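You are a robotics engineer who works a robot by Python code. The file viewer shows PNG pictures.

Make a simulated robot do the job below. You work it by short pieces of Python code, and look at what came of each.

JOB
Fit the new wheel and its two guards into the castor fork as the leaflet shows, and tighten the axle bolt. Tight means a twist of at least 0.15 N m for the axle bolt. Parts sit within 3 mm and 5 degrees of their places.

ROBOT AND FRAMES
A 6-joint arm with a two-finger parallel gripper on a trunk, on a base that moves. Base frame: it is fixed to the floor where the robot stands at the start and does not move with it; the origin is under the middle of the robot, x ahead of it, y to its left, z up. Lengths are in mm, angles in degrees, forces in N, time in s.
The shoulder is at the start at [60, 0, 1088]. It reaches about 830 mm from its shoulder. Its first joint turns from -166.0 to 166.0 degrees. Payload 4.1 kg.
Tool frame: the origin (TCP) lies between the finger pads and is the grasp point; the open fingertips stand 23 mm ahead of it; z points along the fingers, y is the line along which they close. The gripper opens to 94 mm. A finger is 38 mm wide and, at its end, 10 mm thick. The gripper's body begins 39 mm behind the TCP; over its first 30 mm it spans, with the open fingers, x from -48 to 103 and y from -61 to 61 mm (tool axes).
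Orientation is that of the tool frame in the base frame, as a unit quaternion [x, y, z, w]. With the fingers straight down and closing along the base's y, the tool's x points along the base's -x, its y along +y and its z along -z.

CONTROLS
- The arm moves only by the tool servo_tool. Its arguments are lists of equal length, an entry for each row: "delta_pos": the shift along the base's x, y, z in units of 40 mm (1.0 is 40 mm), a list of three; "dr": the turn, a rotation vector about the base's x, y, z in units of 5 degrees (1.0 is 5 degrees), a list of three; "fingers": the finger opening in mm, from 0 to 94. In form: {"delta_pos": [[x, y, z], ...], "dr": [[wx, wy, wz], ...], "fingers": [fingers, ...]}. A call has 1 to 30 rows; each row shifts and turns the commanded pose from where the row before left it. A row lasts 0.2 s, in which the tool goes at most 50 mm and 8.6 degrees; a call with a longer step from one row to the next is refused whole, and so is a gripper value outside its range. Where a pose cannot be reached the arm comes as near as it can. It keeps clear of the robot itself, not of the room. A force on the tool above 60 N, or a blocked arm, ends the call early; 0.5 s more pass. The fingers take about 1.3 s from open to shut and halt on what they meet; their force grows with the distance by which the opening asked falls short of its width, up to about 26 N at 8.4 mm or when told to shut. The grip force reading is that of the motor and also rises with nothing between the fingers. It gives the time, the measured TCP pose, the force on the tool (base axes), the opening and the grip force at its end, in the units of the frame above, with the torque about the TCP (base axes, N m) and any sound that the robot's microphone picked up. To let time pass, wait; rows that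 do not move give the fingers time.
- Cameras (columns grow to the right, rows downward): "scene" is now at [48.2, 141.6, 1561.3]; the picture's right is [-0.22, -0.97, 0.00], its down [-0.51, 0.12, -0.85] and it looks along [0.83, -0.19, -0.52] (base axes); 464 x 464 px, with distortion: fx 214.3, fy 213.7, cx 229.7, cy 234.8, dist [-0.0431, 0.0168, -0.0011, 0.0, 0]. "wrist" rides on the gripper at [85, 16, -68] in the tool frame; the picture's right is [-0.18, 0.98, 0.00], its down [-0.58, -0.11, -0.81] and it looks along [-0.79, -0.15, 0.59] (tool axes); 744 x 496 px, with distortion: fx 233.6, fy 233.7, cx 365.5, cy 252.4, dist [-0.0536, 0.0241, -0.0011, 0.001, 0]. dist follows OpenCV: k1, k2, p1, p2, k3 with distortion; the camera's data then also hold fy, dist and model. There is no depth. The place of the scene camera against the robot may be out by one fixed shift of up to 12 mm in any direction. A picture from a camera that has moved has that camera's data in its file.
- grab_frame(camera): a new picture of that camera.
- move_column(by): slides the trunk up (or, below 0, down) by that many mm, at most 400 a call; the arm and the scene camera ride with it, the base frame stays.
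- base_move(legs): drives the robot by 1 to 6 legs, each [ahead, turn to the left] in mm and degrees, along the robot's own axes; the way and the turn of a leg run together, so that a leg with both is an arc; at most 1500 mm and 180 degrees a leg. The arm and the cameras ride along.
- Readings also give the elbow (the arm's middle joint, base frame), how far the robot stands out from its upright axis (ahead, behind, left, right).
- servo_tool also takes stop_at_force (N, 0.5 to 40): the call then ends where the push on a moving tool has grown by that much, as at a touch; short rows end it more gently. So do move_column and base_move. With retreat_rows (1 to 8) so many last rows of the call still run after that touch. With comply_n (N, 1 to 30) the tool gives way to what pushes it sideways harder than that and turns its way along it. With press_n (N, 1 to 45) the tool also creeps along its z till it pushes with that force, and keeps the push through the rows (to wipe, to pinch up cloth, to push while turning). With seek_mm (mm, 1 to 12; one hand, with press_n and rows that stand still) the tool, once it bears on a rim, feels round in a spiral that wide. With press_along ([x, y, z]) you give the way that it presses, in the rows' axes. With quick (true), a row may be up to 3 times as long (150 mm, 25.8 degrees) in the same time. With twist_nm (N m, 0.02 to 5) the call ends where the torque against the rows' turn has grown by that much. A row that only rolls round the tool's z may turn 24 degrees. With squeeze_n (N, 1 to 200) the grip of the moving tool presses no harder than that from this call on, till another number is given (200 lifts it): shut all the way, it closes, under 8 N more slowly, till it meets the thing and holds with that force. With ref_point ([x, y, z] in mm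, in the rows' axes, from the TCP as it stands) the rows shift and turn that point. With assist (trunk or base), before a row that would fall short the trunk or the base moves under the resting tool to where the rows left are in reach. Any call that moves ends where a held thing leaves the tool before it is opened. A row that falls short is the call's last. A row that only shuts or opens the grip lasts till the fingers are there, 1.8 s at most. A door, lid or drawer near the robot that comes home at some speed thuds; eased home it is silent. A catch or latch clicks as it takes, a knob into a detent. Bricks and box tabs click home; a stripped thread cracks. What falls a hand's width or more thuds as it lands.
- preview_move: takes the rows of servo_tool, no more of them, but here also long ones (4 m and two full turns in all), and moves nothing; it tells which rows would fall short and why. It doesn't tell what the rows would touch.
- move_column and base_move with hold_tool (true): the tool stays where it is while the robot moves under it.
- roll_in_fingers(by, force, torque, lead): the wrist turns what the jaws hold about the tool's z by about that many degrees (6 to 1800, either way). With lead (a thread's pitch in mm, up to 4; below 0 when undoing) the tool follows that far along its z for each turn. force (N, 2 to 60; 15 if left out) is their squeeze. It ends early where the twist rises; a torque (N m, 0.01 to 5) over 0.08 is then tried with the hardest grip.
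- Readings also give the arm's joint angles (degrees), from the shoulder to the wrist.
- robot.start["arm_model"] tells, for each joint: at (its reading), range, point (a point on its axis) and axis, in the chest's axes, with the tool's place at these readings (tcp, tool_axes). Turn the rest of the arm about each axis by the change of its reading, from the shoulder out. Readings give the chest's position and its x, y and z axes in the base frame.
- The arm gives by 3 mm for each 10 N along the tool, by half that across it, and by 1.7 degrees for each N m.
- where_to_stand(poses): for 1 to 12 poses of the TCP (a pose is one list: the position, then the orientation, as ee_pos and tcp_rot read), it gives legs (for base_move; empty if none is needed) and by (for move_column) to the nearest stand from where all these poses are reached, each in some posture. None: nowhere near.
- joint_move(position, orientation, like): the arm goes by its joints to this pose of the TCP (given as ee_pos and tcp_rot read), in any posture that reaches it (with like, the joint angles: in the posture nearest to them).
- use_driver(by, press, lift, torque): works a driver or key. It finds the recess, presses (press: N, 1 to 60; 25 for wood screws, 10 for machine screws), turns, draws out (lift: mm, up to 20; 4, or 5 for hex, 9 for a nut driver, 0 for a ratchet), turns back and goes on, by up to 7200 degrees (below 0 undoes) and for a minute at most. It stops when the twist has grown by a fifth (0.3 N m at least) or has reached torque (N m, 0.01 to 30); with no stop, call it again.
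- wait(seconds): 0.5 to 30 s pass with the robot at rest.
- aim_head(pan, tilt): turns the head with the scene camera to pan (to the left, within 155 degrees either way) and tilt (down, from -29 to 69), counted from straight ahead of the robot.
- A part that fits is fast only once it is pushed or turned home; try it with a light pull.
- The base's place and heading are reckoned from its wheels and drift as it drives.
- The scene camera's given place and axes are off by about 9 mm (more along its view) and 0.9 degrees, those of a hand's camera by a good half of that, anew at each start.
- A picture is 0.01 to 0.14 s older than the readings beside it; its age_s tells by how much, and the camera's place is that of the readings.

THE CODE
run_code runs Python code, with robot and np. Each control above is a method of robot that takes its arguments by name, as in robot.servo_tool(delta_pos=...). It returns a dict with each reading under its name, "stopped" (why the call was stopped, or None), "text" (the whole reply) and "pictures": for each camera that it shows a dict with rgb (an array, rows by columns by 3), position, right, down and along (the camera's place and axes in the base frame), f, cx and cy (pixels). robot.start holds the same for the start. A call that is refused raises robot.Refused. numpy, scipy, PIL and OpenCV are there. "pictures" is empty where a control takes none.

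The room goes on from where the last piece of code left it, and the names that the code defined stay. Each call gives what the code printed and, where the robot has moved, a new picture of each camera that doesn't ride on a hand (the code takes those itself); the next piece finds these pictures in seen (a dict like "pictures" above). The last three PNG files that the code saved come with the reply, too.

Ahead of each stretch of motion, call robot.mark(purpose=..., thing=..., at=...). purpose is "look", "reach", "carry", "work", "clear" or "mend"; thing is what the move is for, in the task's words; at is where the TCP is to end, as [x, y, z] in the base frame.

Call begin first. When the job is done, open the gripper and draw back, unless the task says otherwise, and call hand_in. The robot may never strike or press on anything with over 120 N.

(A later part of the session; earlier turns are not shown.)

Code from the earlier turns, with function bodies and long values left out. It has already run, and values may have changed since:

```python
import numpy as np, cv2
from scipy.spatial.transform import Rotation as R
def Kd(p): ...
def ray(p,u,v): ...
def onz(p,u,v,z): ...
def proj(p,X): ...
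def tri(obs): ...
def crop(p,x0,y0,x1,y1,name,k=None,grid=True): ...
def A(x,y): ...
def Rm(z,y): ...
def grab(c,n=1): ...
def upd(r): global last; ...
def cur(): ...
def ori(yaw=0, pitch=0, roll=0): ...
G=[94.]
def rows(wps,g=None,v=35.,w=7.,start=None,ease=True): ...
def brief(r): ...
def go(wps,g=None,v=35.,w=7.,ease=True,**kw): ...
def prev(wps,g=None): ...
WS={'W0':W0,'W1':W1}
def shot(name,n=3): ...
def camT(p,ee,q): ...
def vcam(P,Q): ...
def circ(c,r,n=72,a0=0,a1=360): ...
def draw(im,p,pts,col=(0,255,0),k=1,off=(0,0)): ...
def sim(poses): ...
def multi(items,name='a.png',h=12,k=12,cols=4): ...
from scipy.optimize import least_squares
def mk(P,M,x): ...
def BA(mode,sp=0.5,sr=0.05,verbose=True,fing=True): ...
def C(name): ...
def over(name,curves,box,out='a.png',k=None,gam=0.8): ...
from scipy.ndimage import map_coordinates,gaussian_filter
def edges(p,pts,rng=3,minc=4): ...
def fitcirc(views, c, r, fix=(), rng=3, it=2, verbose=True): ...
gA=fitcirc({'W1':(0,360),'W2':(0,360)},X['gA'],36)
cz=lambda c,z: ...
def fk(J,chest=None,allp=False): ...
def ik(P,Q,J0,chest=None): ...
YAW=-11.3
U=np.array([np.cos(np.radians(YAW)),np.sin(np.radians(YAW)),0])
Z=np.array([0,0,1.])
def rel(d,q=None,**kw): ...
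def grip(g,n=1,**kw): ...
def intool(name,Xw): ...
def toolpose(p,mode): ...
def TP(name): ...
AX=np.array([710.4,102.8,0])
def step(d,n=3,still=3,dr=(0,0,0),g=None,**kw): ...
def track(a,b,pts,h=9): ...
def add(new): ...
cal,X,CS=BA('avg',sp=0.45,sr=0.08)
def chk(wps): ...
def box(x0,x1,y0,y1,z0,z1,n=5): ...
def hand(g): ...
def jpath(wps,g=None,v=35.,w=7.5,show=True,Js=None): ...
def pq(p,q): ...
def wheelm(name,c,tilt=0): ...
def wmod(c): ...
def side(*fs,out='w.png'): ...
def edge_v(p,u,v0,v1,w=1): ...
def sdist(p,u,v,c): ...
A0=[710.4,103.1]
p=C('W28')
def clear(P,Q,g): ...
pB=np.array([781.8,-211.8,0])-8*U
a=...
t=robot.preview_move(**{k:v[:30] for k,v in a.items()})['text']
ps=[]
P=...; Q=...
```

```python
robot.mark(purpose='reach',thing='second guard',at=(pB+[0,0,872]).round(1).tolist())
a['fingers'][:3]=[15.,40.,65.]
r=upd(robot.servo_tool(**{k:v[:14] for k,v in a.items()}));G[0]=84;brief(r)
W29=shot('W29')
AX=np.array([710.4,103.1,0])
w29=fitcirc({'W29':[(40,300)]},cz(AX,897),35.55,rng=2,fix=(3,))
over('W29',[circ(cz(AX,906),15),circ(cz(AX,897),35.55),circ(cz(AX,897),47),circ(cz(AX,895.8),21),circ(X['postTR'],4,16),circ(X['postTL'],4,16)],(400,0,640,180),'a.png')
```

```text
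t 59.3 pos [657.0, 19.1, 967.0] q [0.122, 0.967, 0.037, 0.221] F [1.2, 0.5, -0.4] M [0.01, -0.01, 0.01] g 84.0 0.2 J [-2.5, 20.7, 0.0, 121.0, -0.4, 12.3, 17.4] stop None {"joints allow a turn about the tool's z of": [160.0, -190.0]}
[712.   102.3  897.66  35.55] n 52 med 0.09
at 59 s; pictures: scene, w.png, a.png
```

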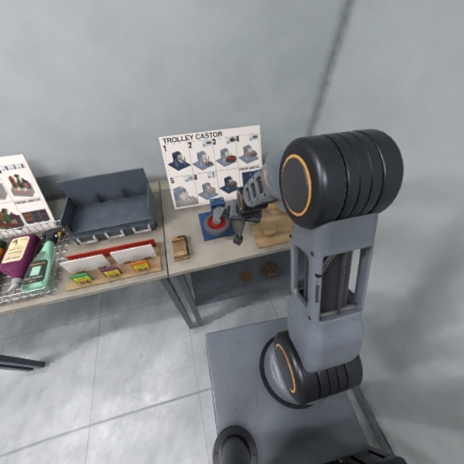

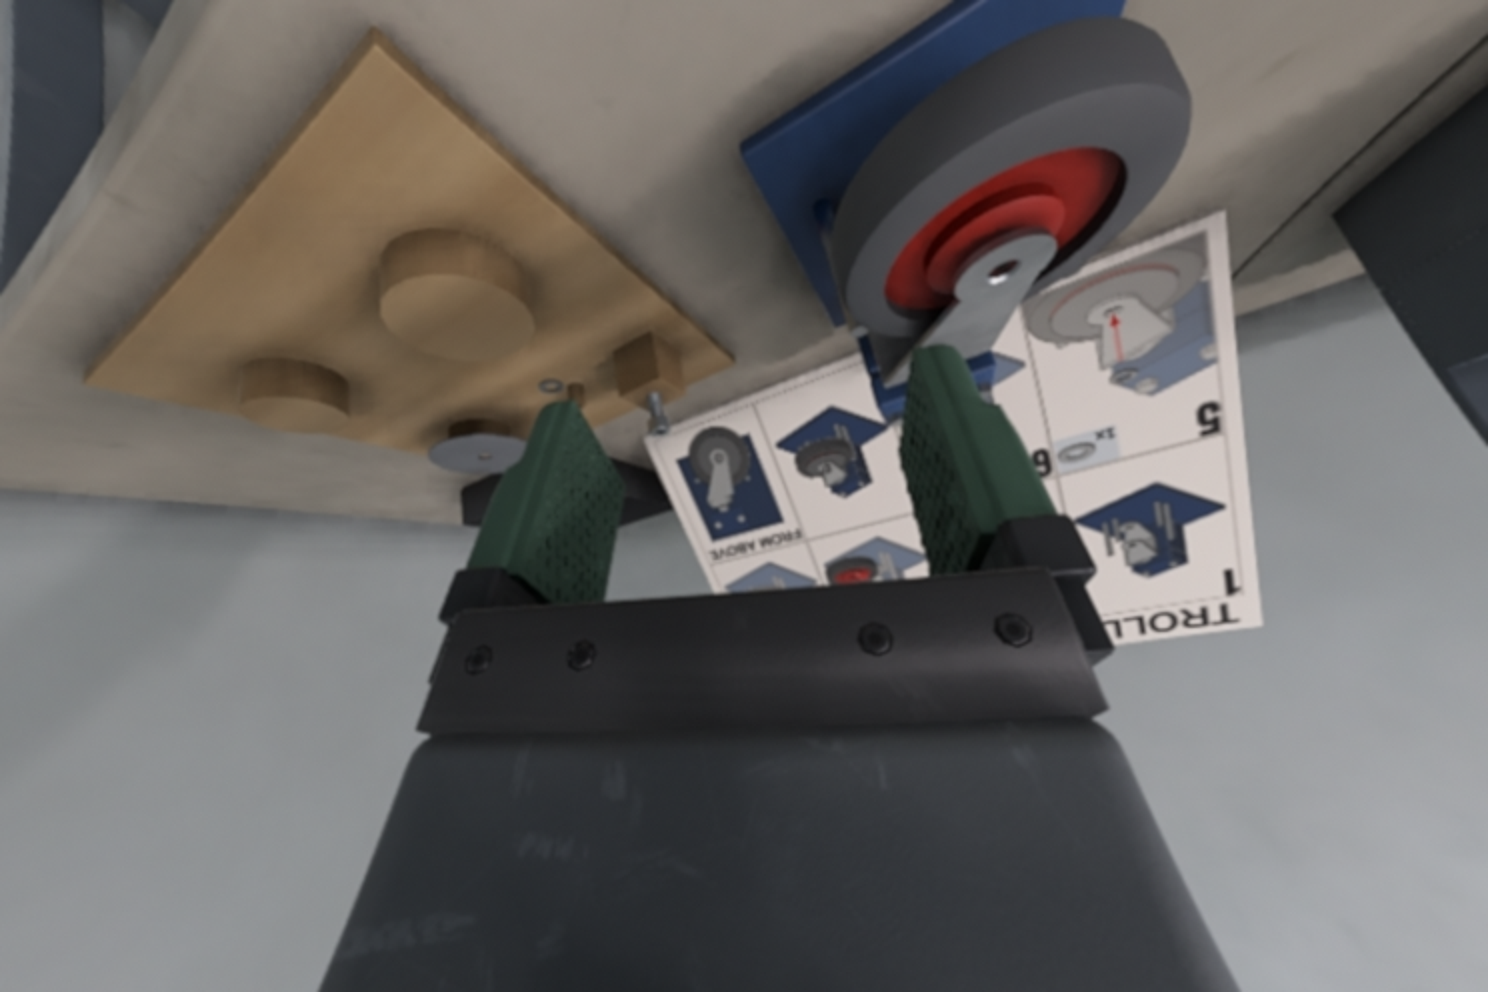

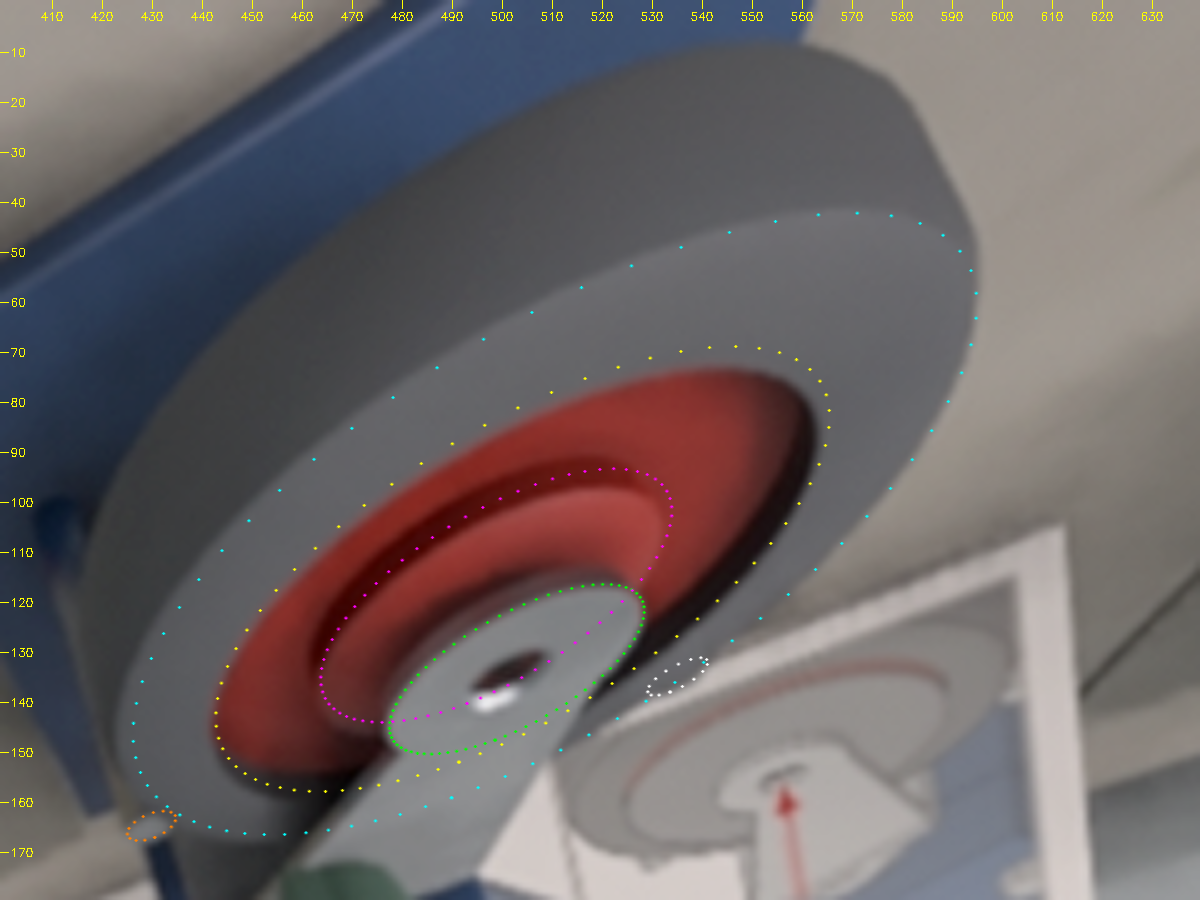

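```python
p=C('W29');print(p['position'])
print(onz(p,501,135.6,905.9),onz(p,429.2,165.2,893.5),X['postTR'])
fitcirc({'W29':[(10,90)]},cz(AX,906),15,rng=2,fix=(2,3))
fitcirc({'W29':[(110,270)]},cz(AX,902.5),15,rng=2,fix=(2,3))
for z in (897,897.5,898,898.5): fitcirc({'W29':[(40,300)]},[712,102.3,z],35.55,rng=2.5,fix=(2,))
fitcirc({'W29':[(110,270)]},[712,102.3,896.5],20.95,rng=2,fix=(3,))
its=[('W29',*proj(p,X[n])[0].round(1),n) for n in('top','postTR','pFR','mFL','mFR','gB','bolt')]+[('W29',275.3,192.7,'washer'),('W5',526.5,255.5,'washer'),('W3',183,226,'washer'),('W14',222.3,247.5,'washer'),('W7',209,282,'washer')]
multi(its)
```

```text
[551.07520535  54.03349745 994.20155407]
[711.04447098 102.79355136 905.9       ] [736.46531057  55.15298678 893.5       ] [736.006192    55.71188195 893.54179365]
[711.85 103.17 906.    15.  ] n 12 med 0.09
[711.43 102.93 902.5   15.  ] n 26 med 0.08
[713.09 102.63 897.    35.79] n 52 med 0.09
[712.26 102.38 897.5   35.6 ] n 52 med 0.09
[711.42 102.13 898.    35.42] n 52 med 0.1
[710.59 101.88 898.5   35.23] n 52 med 0.1
[712.68 102.54 895.99  20.95] n 32 med 0.06
at 59 s; pictures: a.png
```

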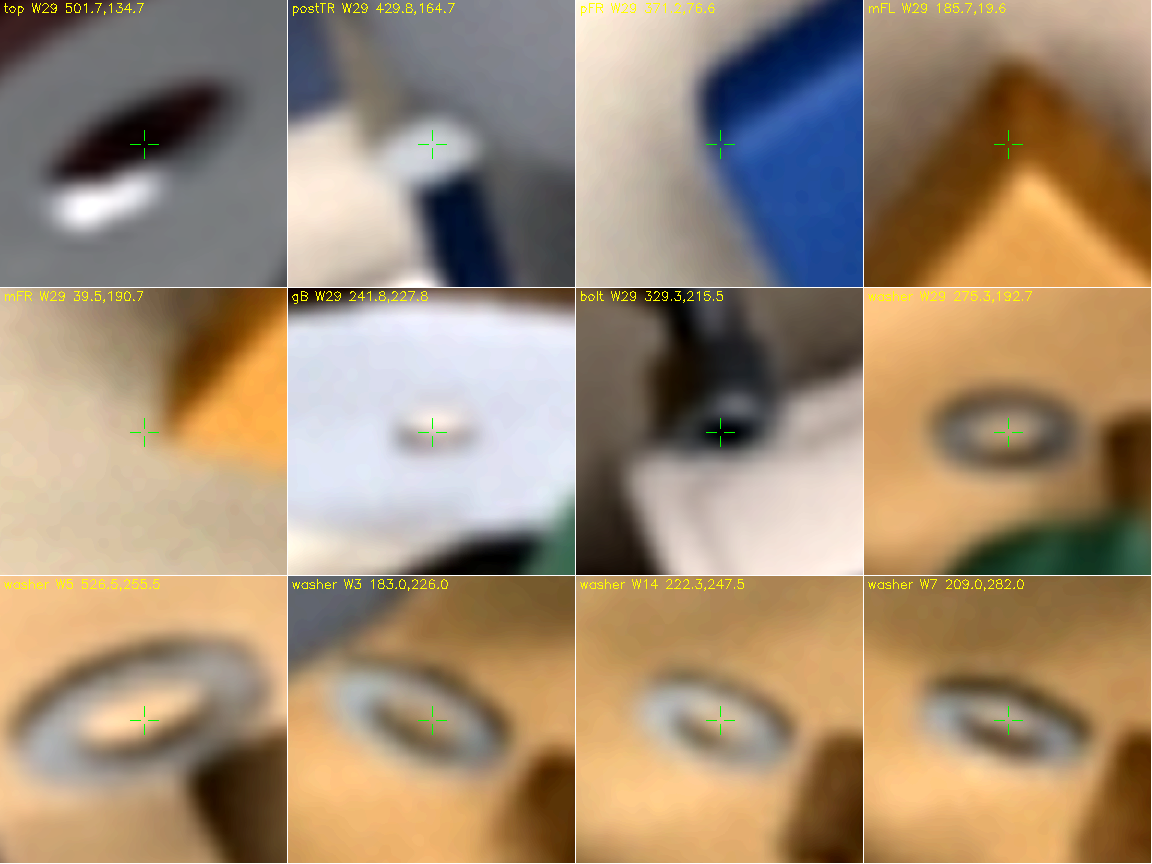

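```python
add({'W29':dict(top=(501.4,135.5),postTR=(429.4,165.2),pFR=(370.3,77.1),mFL=(187.4,21.2),mFR=(41.2,191.1),gB=(242.1,227.7),bolt=(329.5,215.2),washer=(275.2,192.9)),'W5':dict(washer=(526.3,255.3)),'W3':dict(washer=(181.8,226.0)),'W14':dict(washer=(221.6,247.9))})
cal,X,CS=BA('avg',sp=0.45,sr=0.08);pc=mk(np.zeros(3),np.eye(3),cal)
r=go([([715,-90,950],ori(-8,6,3)),([755,-165,925],ori(YAW)),(pB+[0,0,884],ori(YAW))])
W30=shot('W30');print(TP('W30'))
g30=fitcirc({'W30':[(90,250),(-70,50)]},X['gB'],36,fix=(3,));print(intool('W30',g30))
g5=fitcirc({'W5':[(130,220),(-60,35)]},gA[:3],36,fix=(3,));print(intool('W5',g5))
g4=fitcirc({'W4':[(0,360)]},gA[:3],36,fix=(3,));print(intool('W4',g4))
over('W30',[circ(g30[:3],36)],(270,130,490,290))
```

```text
avg cost [43.2, 10.1, 9.6, 26.0] cal [  4.15  -1.92  -2.17   0.51   0.21   0.24  18.06  22.6  -28.38] sd [0.32 0.18 0.49 0.05 0.11 0.06]
  W0 [-0.66 -0.67  0.4  -0.   -0.02  0.11]
  W1 [ 0.2   0.19  0.08  0.   -0.03  0.03]
  W13 [ 0.54  0.28  0.06  0.03 -0.03 -0.01]
  W14 [-0.08 -0.26  0.36 -0.04  0.02 -0.02]
  W2 [-0.93  0.04 -0.44  0.02  0.05  0.  ]
  W29 [-0.51  0.2   0.16 -0.01  0.01 -0.02]
  W3 [-0.55 -0.24  0.26  0.01  0.   -0.04]
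  W4 [ 0.18  0.15 -0.11 -0.02  0.03  0.03]
  W5 [ 0.25 -0.04 -0.64 -0.02  0.02 -0.04]
  W6 [ 0.91 -0.3   0.19 -0.1  -0.    0.1 ]
{'wheel': [678.6, -101.1, 875.5], 'top': [710.4, 103.1, 906.1], 'low': [709.5, 102.5, 870.7], 'pFR': [695.6, 33.1, 827.0], 'pFL': [687.2, 160.4, 827.7], 'mFL': [610.3, -43.7, 827.1], 'mFR': [626.5, -292.8, 826.6], 'gA': [674.4, -233.2, 852.2], 'gB': [781.5, -211.5, 852.3], 'postTR': [736.1, 55.6, 893.7], 'postSL': [736.4, 133.0, 872.5], 'postTL': [752.3, 136.7, 893.4], 'bolt': [780.9, -67.3, 883.4], 'postSR': [735.6, 71.3, 871.9], 'keymark': [670.1, 230.9, 844.0], 'g1': [711.0, 103.9, 873.2], 'washer': [773.0, -137.3, 828.8]}
t 61.8 pos [773.5, -211.1, 882.9] q [0.097, 0.995, 0.004, 0.001] F [0.3, 0.3, -0.1] M [-0.04, 0.04, 0.0] g 84.0 0.1 J [20.3, 64.9, 0.0, 53.3, 0.5, 61.8, -9.2] stop None {"joints allow a turn about the tool's z of": [180.0, -160.0]}
(array([ 773.22775115, -210.9360062 ,  883.26823663]), array([[-0.98115724,  0.19317686,  0.00363056],
       [ 0.19320049,  0.98112649,  0.00802421],
       [-0.00201194,  0.00857443, -0.99996121]]))
[ 783.15 -212.47  850.77   36.  ] n 50 med 0.14
[-9.97  0.13 32.52]
[ 674.41 -233.55  851.41   36.  ] n 37 med 0.18
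[-7.28  0.04 17.39]
[ 674.73 -233.37  851.24   36.  ] n 72 med 0.12
[-6.69 -0.19 41.48]
at 62 s; pictures: scene, w.png, a.png
```

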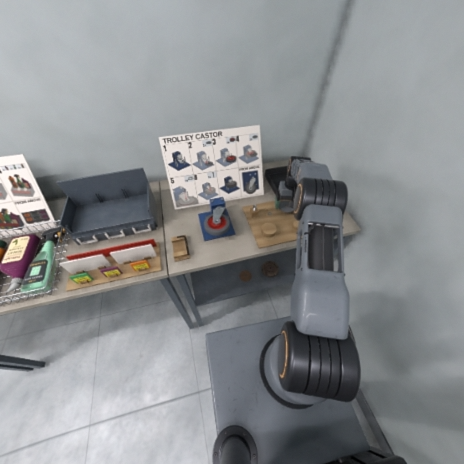

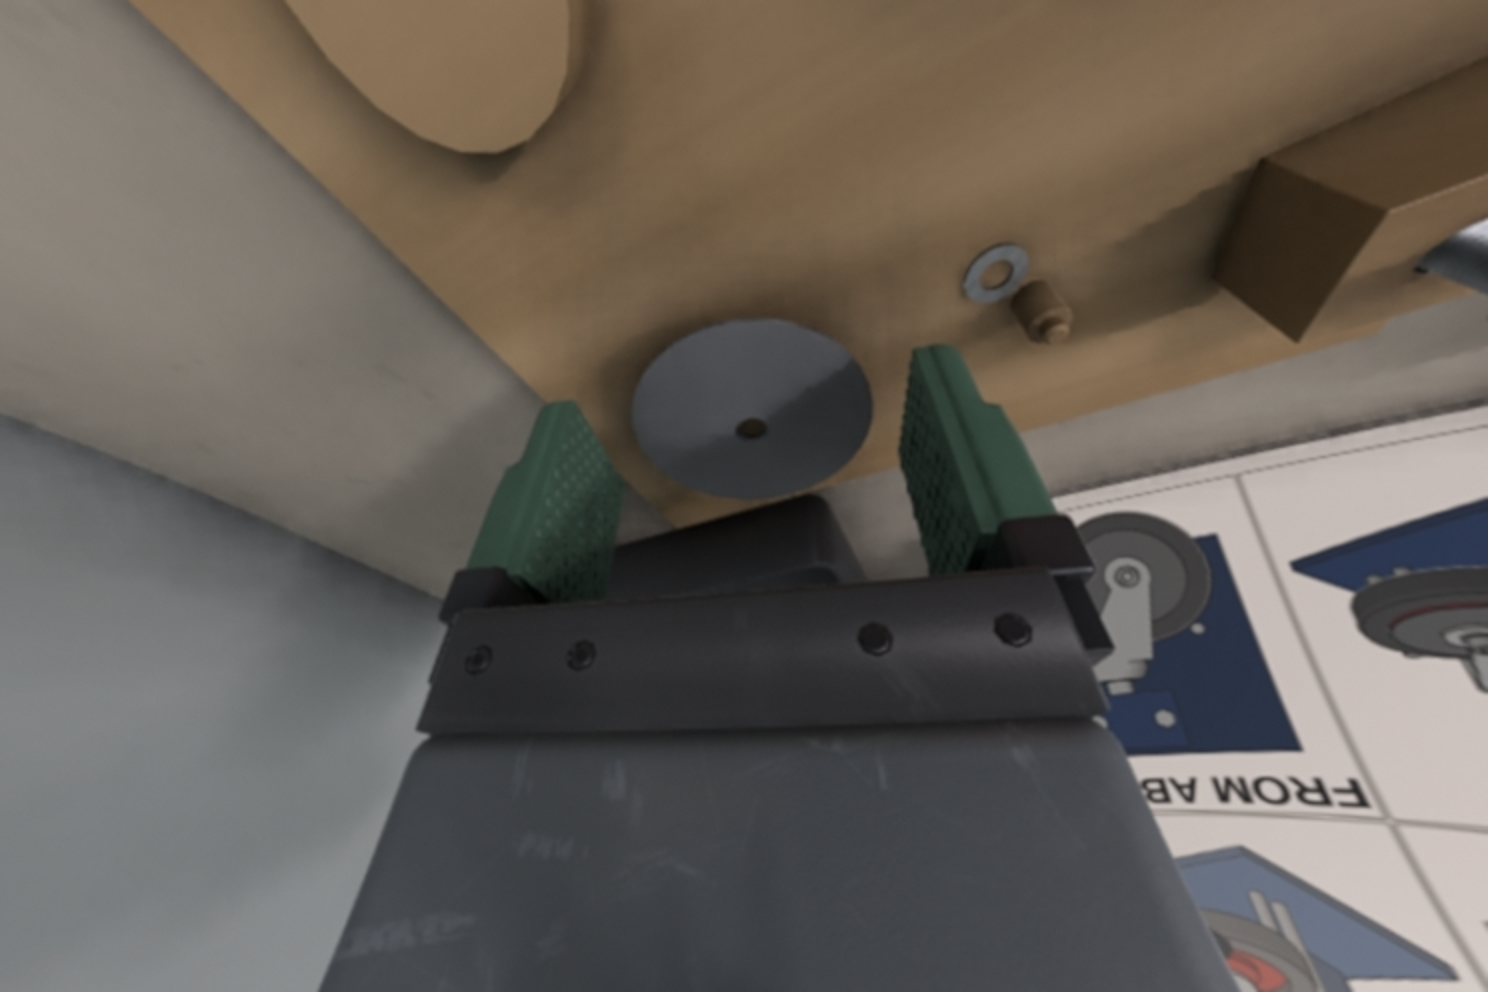

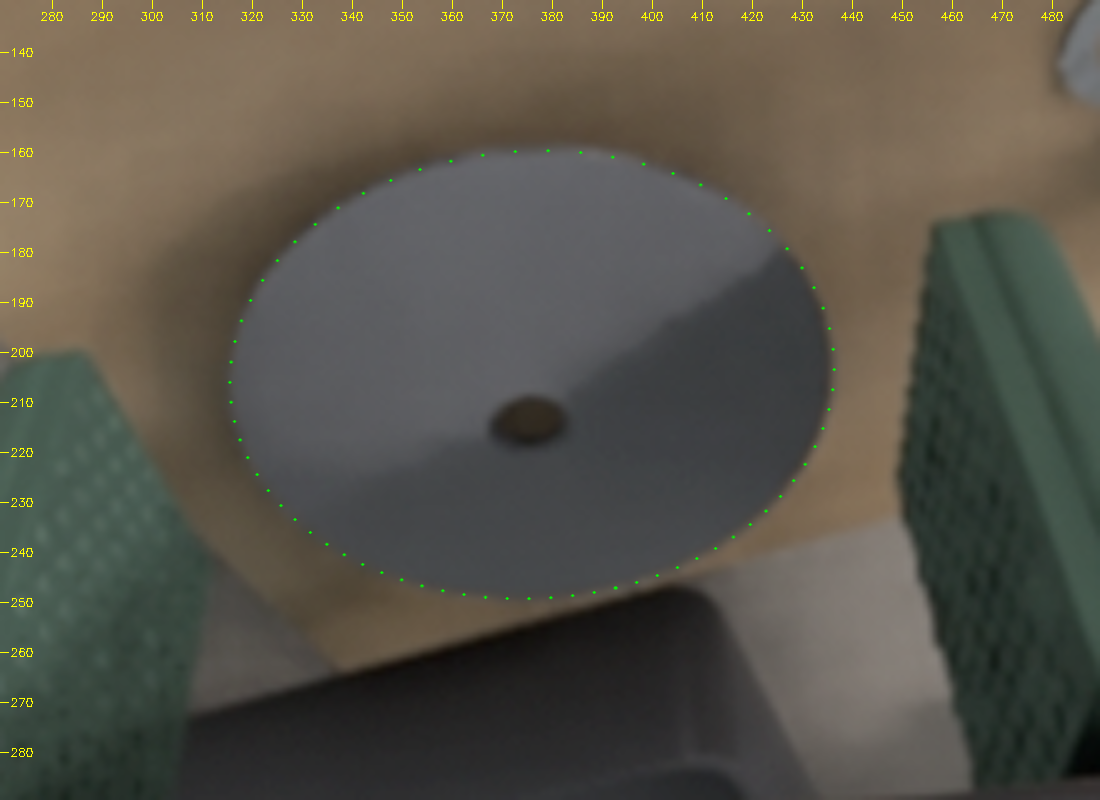

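```python
def rerr(name,Q): return np.degrees((Q*R.from_matrix(TP(name)[1]).inv()).as_rotvec())
print(rerr('W30',ori(YAW)))
r=step([1.5,0,-11.0],n=4,still=0,dr=rerr('W30',ori(YAW)),g=76)
W31=shot('W31');print(TP('W31')[0],rerr('W31',ori(YAW)))
g31=fitcirc({'W31':[(110,235),(-60,35)]},g30[:3],36,fix=(3,));print(intool('W31',g31))
def tipl(name,z=22.7):
    P,M=TP(name);h=WS[name]['g']/2
    return [P+np.array([[x,sg*h,z] for x in np.linspace(-18,18,10)])@M.T for sg in(-1,1)]
over('W31',[circ(g31[:3],36)]+tipl('W31'),(280,150,470,280),'w.png')
```

```text
[-0.4594668   0.20866341 -0.16084981]
t 63.0 pos [775.1, -211.8, 873.1] q [0.102, 0.995, -0.001, 0.001] F [0.1, 0.2, -0.4] M [-0.01, -0.01, 0.0] g 75.5 0.1 J [20.1, 66.5, 0.0, 52.4, -0.1, 61.1, -8.3] stop None {"joints allow a turn about the tool's z of": [180.0, -160.0]}
[ 774.11048785 -211.25933353  872.60485762] [0.07798775 0.11808732 0.41493563]
[ 781.98 -211.94  851.82   36.  ] n 42 med 0.22
[-7.79  0.95 20.8 ]
at 63 s; pictures: scene, w.png
```

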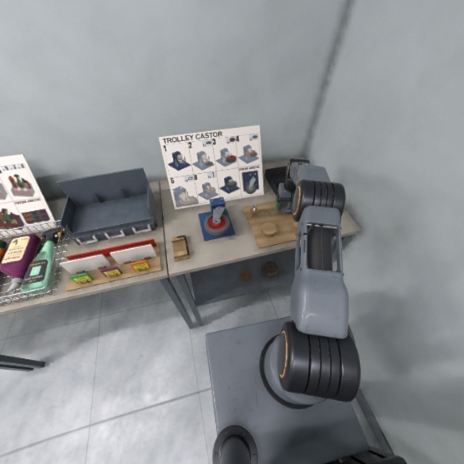

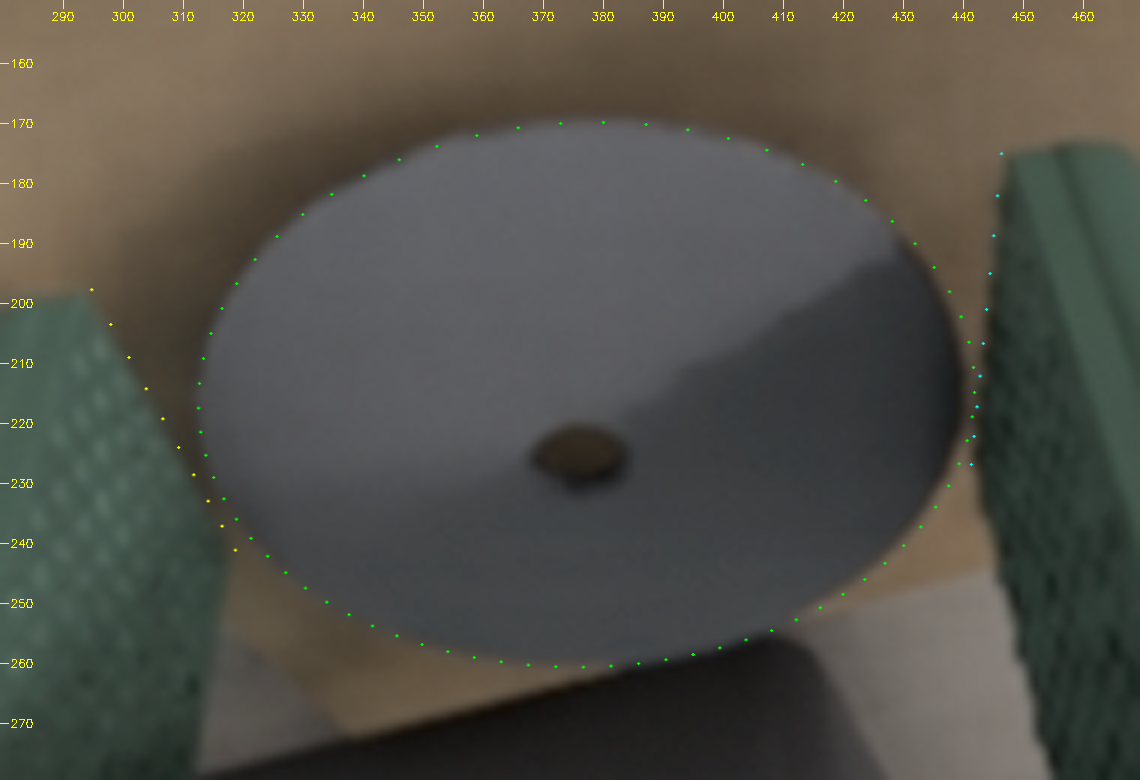

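```python
G[0]=0
r=upd(robot.servo_tool(delta_pos=[[0.1/40,0.5/40,-0.4/40]]+[[0,0,0]]*3,dr=[[0,0,0]]*4,fingers=[76,76,0,0],squeeze_n=9));brief(r)
W32=shot('W32');print(TP('W32')[0],rerr('W32',ori(YAW)))
g32=fitcirc({'W32':[(110,235),(-60,35)]},g30[:3],36,fix=(3,));print(intool('W32',g32))
over('W32',tipl('W32'),(280,150,470,280),'w.png')
```

```text
t 64.6 pos [775.4, -211.5, 872.9] q [0.102, 0.995, -0.001, 0.001] F [0.1, 0.4, 0.8] M [-0.01, 0.0, 0.0] g 69.4 7.9 J [20.1, 66.5, 0.0, 52.2, -0.1, 61.1, -8.2] stop None {'mean force': [-0.04, -0.06, 0.0], "joints allow a turn about the tool's z of": [180.0, -160.0]}
[ 774.39291442 -210.97159043  872.39013278] [0.08718022 0.09329979 0.42471277]
[ 781.98 -212.71  851.57   36.  ] n 41 med 0.26
[-7.74 -0.14 20.83]
at 65 s; pictures: scene, w.png
```

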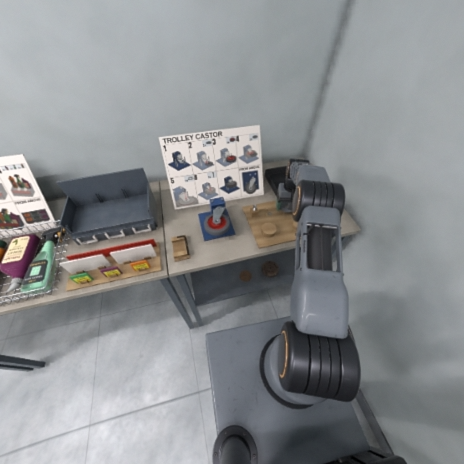

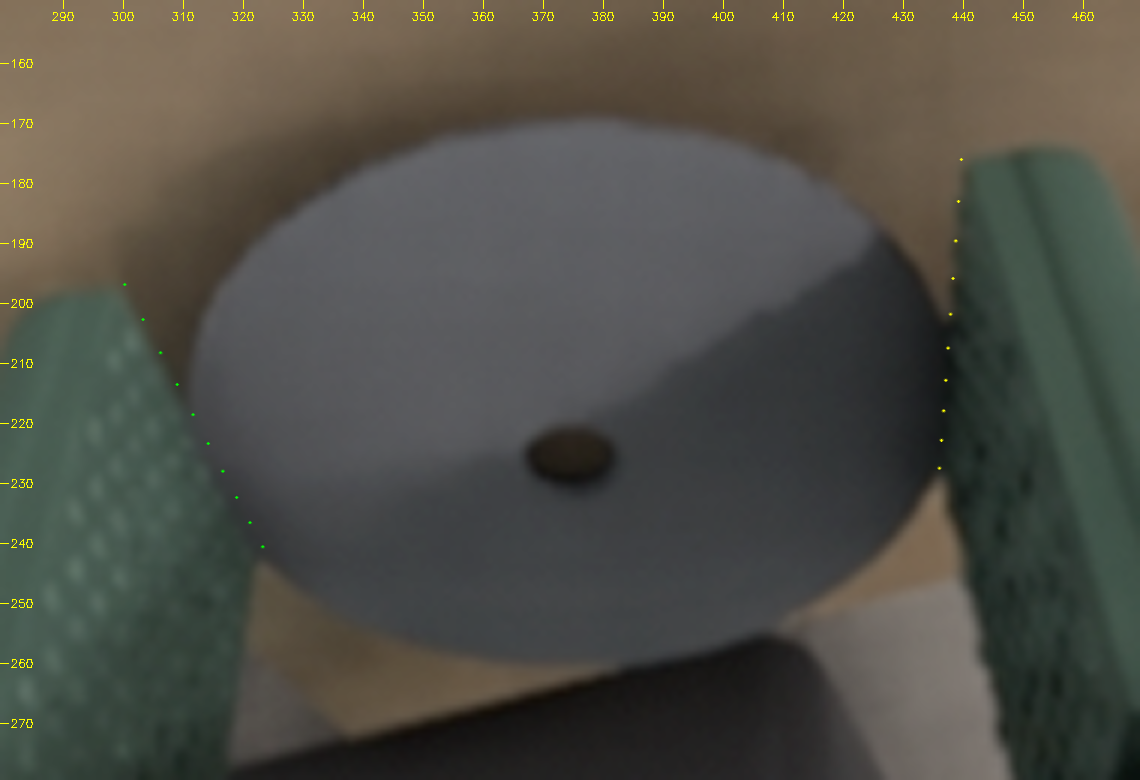

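```python
robot.mark(purpose='carry',thing='second guard',at=(AX-8*U+Z*921).round(1).tolist())
r=step([0,0,12],n=4,still=0)
W33=shot('W33');P,M=TP('W33');print(P)
g33=fitcirc({'W33':[(110,235),(-60,35)]},P+M@[-8,0,21],36,fix=(3,));print(intool('W33',g33))
over('W33',tipl('W33'),(280,150,470,280),'w.png')
```

```text
t 65.8 pos [774.8, -208.5, 883.8] q [0.102, 0.995, -0.001, 0.001] F [-0.6, 0.3, 0.5] M [0.0, -0.02, -0.03] g 69.4 7.5 J [20.0, 65.2, 0.0, 52.6, -0.1, 62.0, -8.1] stop None {"joints allow a turn about the tool's z of": [180.0, -160.0]}
[ 774.90021953 -209.4787118   884.36263344]
[ 782.31 -211.22  863.76   36.  ] n 42 med 0.33
[-7.56 -0.2  20.62]
at 66 s; pictures: scene, w.png
```

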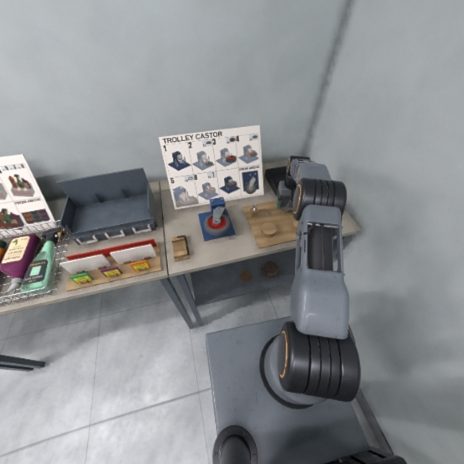

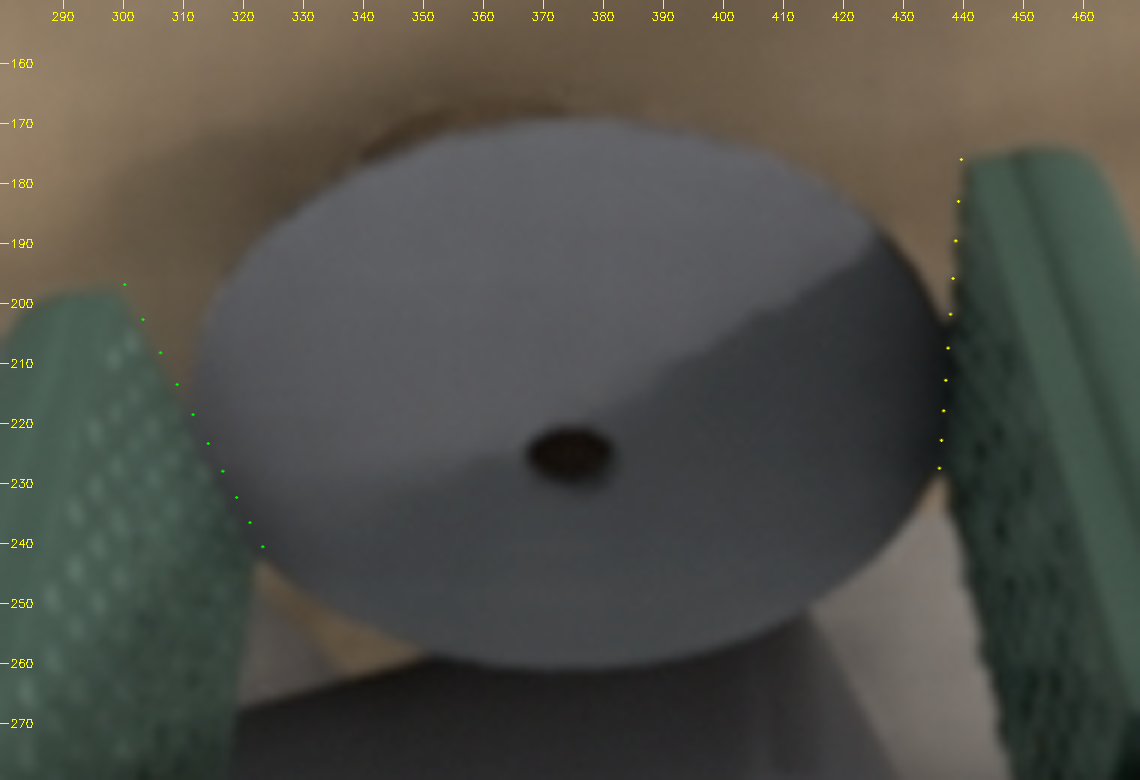

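```python
r=go([([740,-170,915],ori(YAW)),([648,10,930],None),(AX-68*U+Z*924.5,None)],v=28)
W34=shot('W34');P,M=TP('W34');print(P,rerr('W34',ori(YAW)))
g34=fitcirc({'W34':[(110,235),(-60,35)]},P+M@[-8,0,21],36,fix=(3,));print(intool('W34',g34))
over('W34',[circ(cz(AX,906.1),15),circ(cz(AX,902.4),15),circ(P+M@[-7.9,0,21.1],36)],(280,150,470,305),'a.png')
```

```text
t 69.4 pos [643.4, 113.8, 923.1] q [0.096, 0.995, -0.002, 0.001] F [0.7, -0.7, 0.1] M [-0.04, -0.04, 0.03] g 69.4 7.5 J [-14.5, 34.5, 0.0, 103.1, -0.3, 42.4, 26.0] stop None {"joints allow a turn about the tool's z of": [140.0, -190.0]}
[643.64276175 114.3452931  923.44973425] [ 0.1245517   0.16343019 -0.13119736]
[650.46 112.91 903.32  36.  ] n 42 med 0.22
[-6.9  -0.06 20.15]
at 69 s; pictures: scene, w.png, a.png
```

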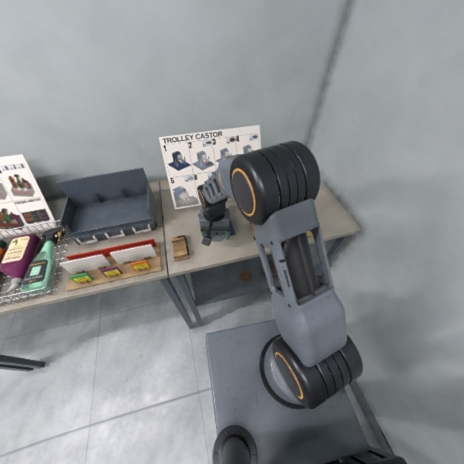

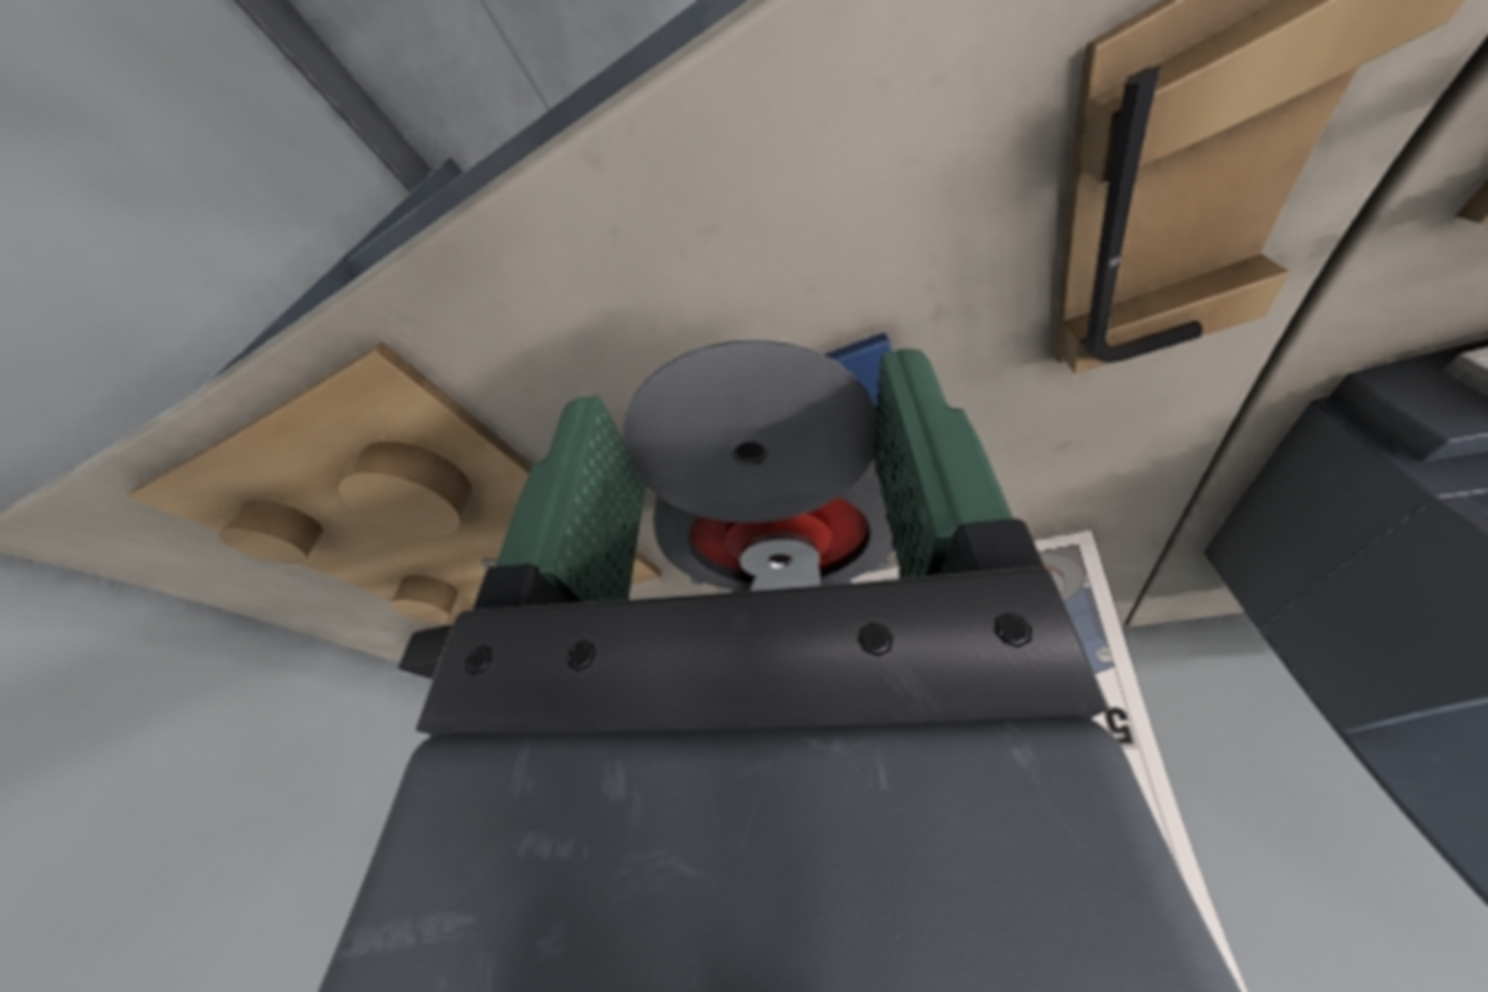

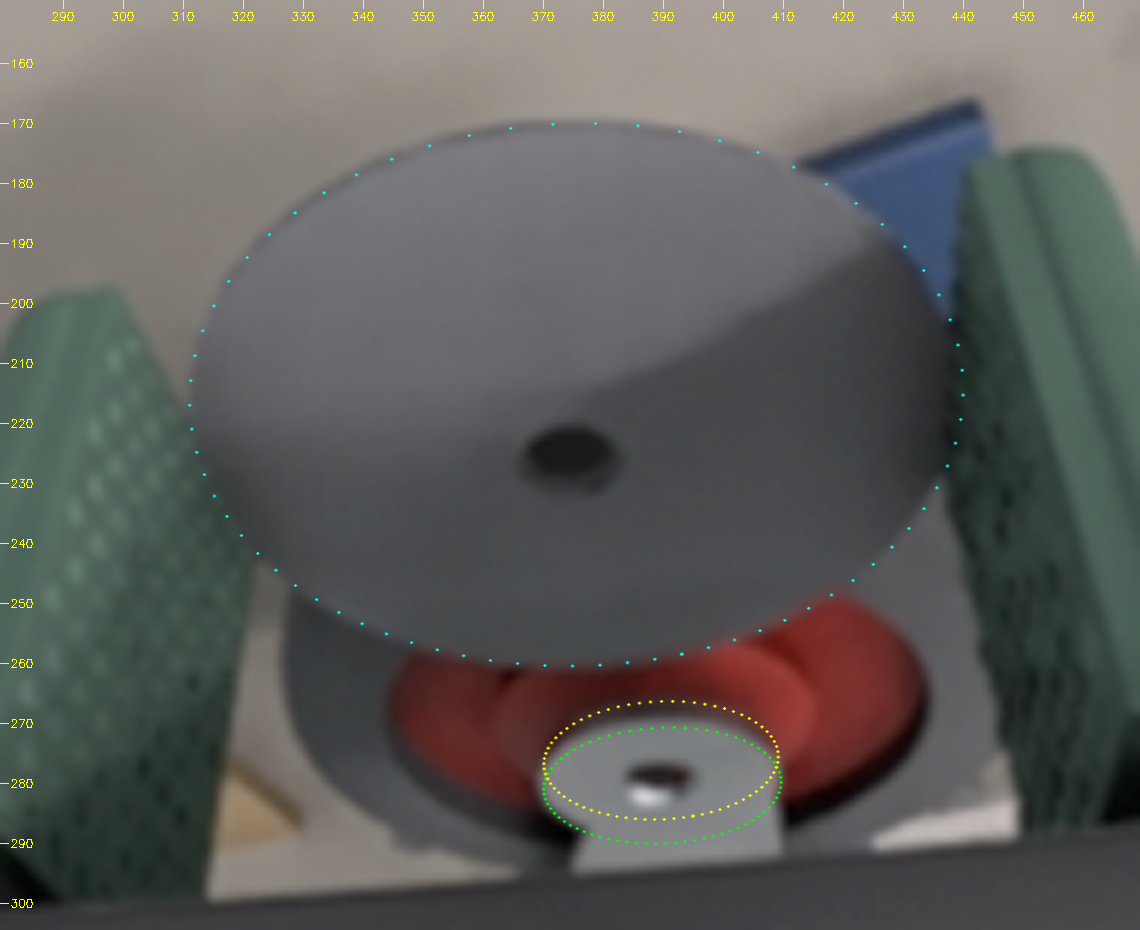

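```python
def warp_match(ref,name,Xp,hs=9,n=(0,0,1),rng=6):
    # where the world point Xp (on a level patch) lies in picture name, by its look in picture ref
    pa,pb=C(ref),C(name);u0=proj(pb,Xp)[0]
    if not(hs+rng<u0[0]<744-hs-rng and hs+rng<u0[1]<496-hs-rng): return None
    gu=np.array([[u0[0]+i,u0[1]+j] for j in range(-hs,hs+1) for i in range(-hs,hs+1)])
    K,d=Kd(pb);x=cv2.undistortPointsIter(gu.reshape(-1,1,2),K,d,None,None,(3,50,1e-9)).reshape(-1,2)
    D=x[:,:1]*pb['right']+x[:,1:]*pb['down']+pb['along'];Pw=pb['position']+D*((Xp[2]-pb['position'][2])/D[:,2])[:,None]
    ua=proj(pa,Pw);ga=pa['rgb'].astype(float).mean(2);gb=pb['rgb'].astype(float).mean(2)
    T=map_coordinates(ga,[ua[:,1],ua[:,0]],order=1);T=(T-T.mean())/T.std()
    def sc(dd):
        I=map_coordinates(gb,[gu[:,1]+dd[1],gu[:,0]+dd[0]],order=1);return -((I-I.mean())/I.std()*T).mean()
    b=min([(i,j) for i in range(-rng,rng+1) for j in range(-rng,rng+1)],key=sc)
    from scipy.optimize import minimize
    so=minimize(sc,b,method='Nelder-Mead',options=dict(initial_simplex=np.array(b)+np.array([[-.3,-.3],[.4,0],[0,.4]]),xatol=.01))
    return u0+so.x,-so.fun
def locate(name,refs,sp=0.6,sr=0.08,thr=0.9):
    CS.pop(name,None);obs=[]
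    for ref,ns in refs.items():
        for n in ns:
            Xp=X[n] if isinstance(n,str) else np.array(n,float);m=warp_match(ref,name,Xp)
            if m and m[1]>thr: obs.append((Xp,m[0],n))
    P,M=toolpose(WS[name],0)
    cam=lambda x:mk(P+x[:3],R.from_rotvec(np.radians(x[3:])).as_matrix()@M,cal)
    so=least_squares(lambda x:np.r_[(proj(cam(x),[o[0] for o in obs])-[o[1] for o in obs]).ravel()/.25,x[:3]/sp,x[3:]/sr],np.zeros(6),loss='soft_l1',f_scale=2)
    CS[name]=cam(so.x);print(name,'n',len(obs),'shift',so.x.round(2),'res',(so.fun[:-6]*.25).round(1),'TCP',TP(name)[0].round(2))
locate('W34',{'W6':['mFL','mFR','keymark'],'W3':['top','pFL']})
tgt=AX-62.5*U+Z*921.4;d=tgt-TP('W34')[0];print(d)
r=step(d,n=3,still=2)
W35=shot('W35');print(TP('W35')[0],rerr('W35',ori(YAW)))
REF={'W34':['mFL','mFR','keymark','top']}
locate('W35',REF);P,M=TP('W35')
over('W35',[circ(cz(AX,906.1),15),circ(cz(AX,902.4),15),circ(P+M@[-7.9,0,21.1],36)],(280,150,470,305),'w.png')
```

```text
W34 n 3 shift [-0.44  0.14  0.74  0.03  0.01  0.01] res [-0.1  0.1  0.  -0.1  0.1  0. ] TCP [643.2  114.49 924.19]
[ 5.9132604   0.85796705 -2.79146787]
t 70.5 pos [650.1, 115.4, 922.0] q [0.096, 0.995, -0.001, 0.001] F [-0.7, 0.0, 0.5] M [0.0, 0.01, -0.02] g 69.4 7.8 J [-14.4, 35.6, 0.0, 101.5, -0.2, 42.8, 25.9] stop None {'mean force': [0.26, -0.03, 0.15], "joints allow a turn about the tool's z of": [140.0, -190.0]}
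[650.08456281 115.40047656 922.26387507] [ 0.01067589  0.15812898 -0.11332833]
W35 n 4 shift [-0.66 -0.2  -0.34  0.    0.03  0.04] res [-0.2 -0.   0.1  0.  -0.   0.   0.1 -0.1] TCP [649.42 115.2  921.93]
at 71 s; pictures: scene, w.png
```

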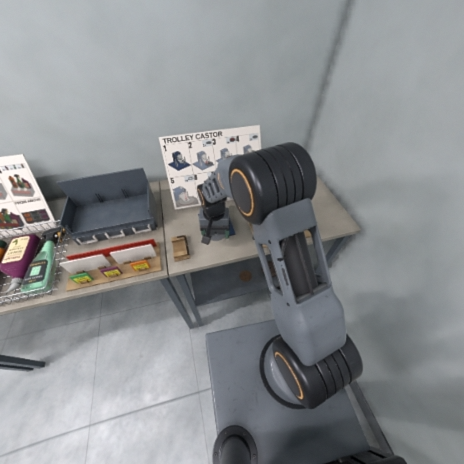

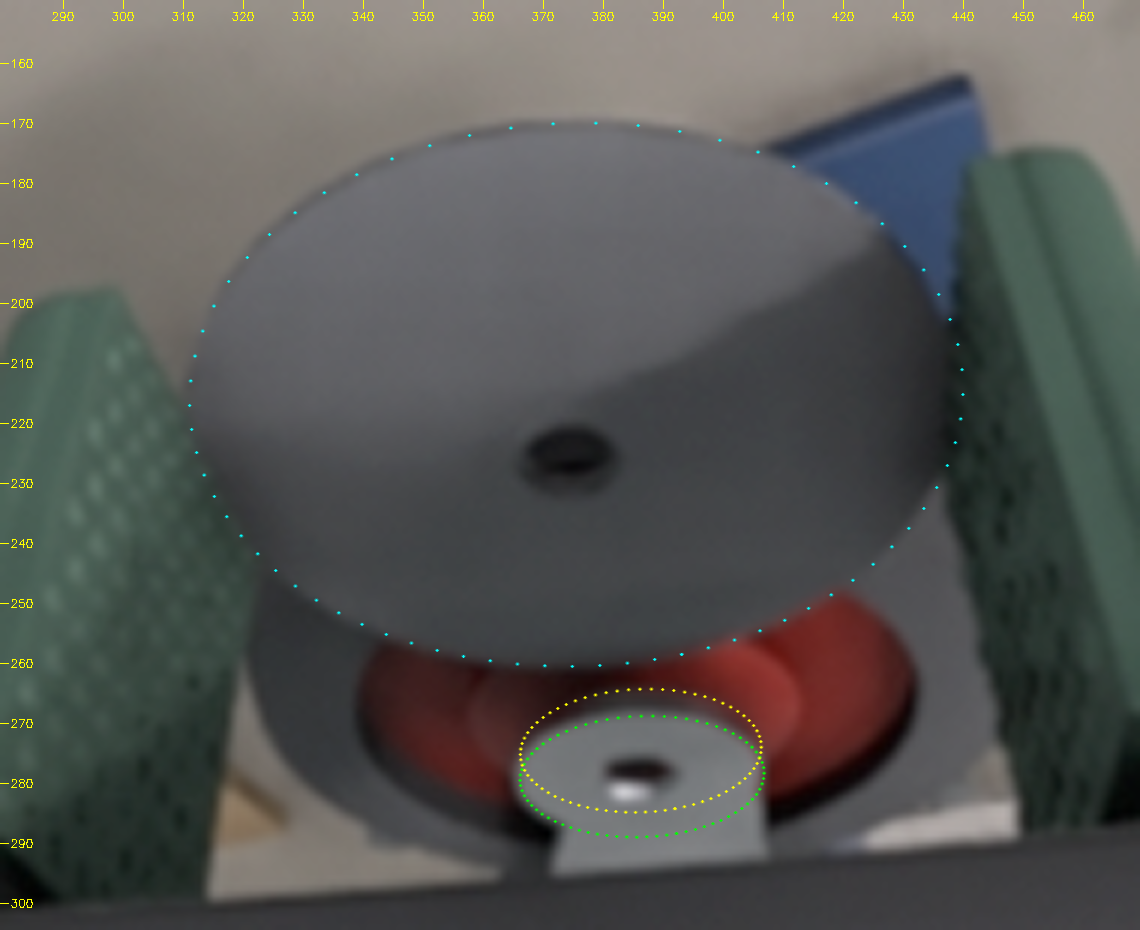

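```python
ds=[U*1+[0,0,-.6],U*1.5,U*1.5,U*2,U*2]
r=upd(robot.servo_tool(delta_pos=[(d/40).tolist() for d in ds]+[[0,0,0]]*3,dr=[[0,0,0]]*8,fingers=[0]*8,stop_at_force=3));brief(r)
W36=shot('W36');print(TP('W36')[0],rerr('W36',ori(YAW)))
locate('W36',REF);P,M=TP('W36')
over('W36',[circ(cz(AX,906.1),15,24),circ(cz(AX,902.4),15,24),circ(P+M@[-7.9,0,21.1],36)],(280,150,470,305),'w.png')
```

```text
t 72.3 pos [658.5, 114.2, 921.4] q [0.096, 0.995, -0.001, 0.001] F [0.4, 0.6, 0.0] M [0.01, 0.0, -0.01] g 69.4 7.6 J [-14.1, 36.7, 0.0, 99.7, -0.2, 43.6, 25.5] stop None {'mean force': [-0.06, 0.06, 0.1], "joints allow a turn about the tool's z of": [140.0, -190.0]}
[658.20410355 115.31702536 921.17008679] [ 0.07995969  0.06788714 -0.1958495 ]
W36 n 4 shift [-0.76 -0.95  0.18  0.01  0.01 -0.03] res [-0.2 -0.3  0.1  0.3  0.1  0.2 -0.1 -0.1] TCP [657.45 114.36 921.35]
at 72 s; pictures: scene, w.png
```

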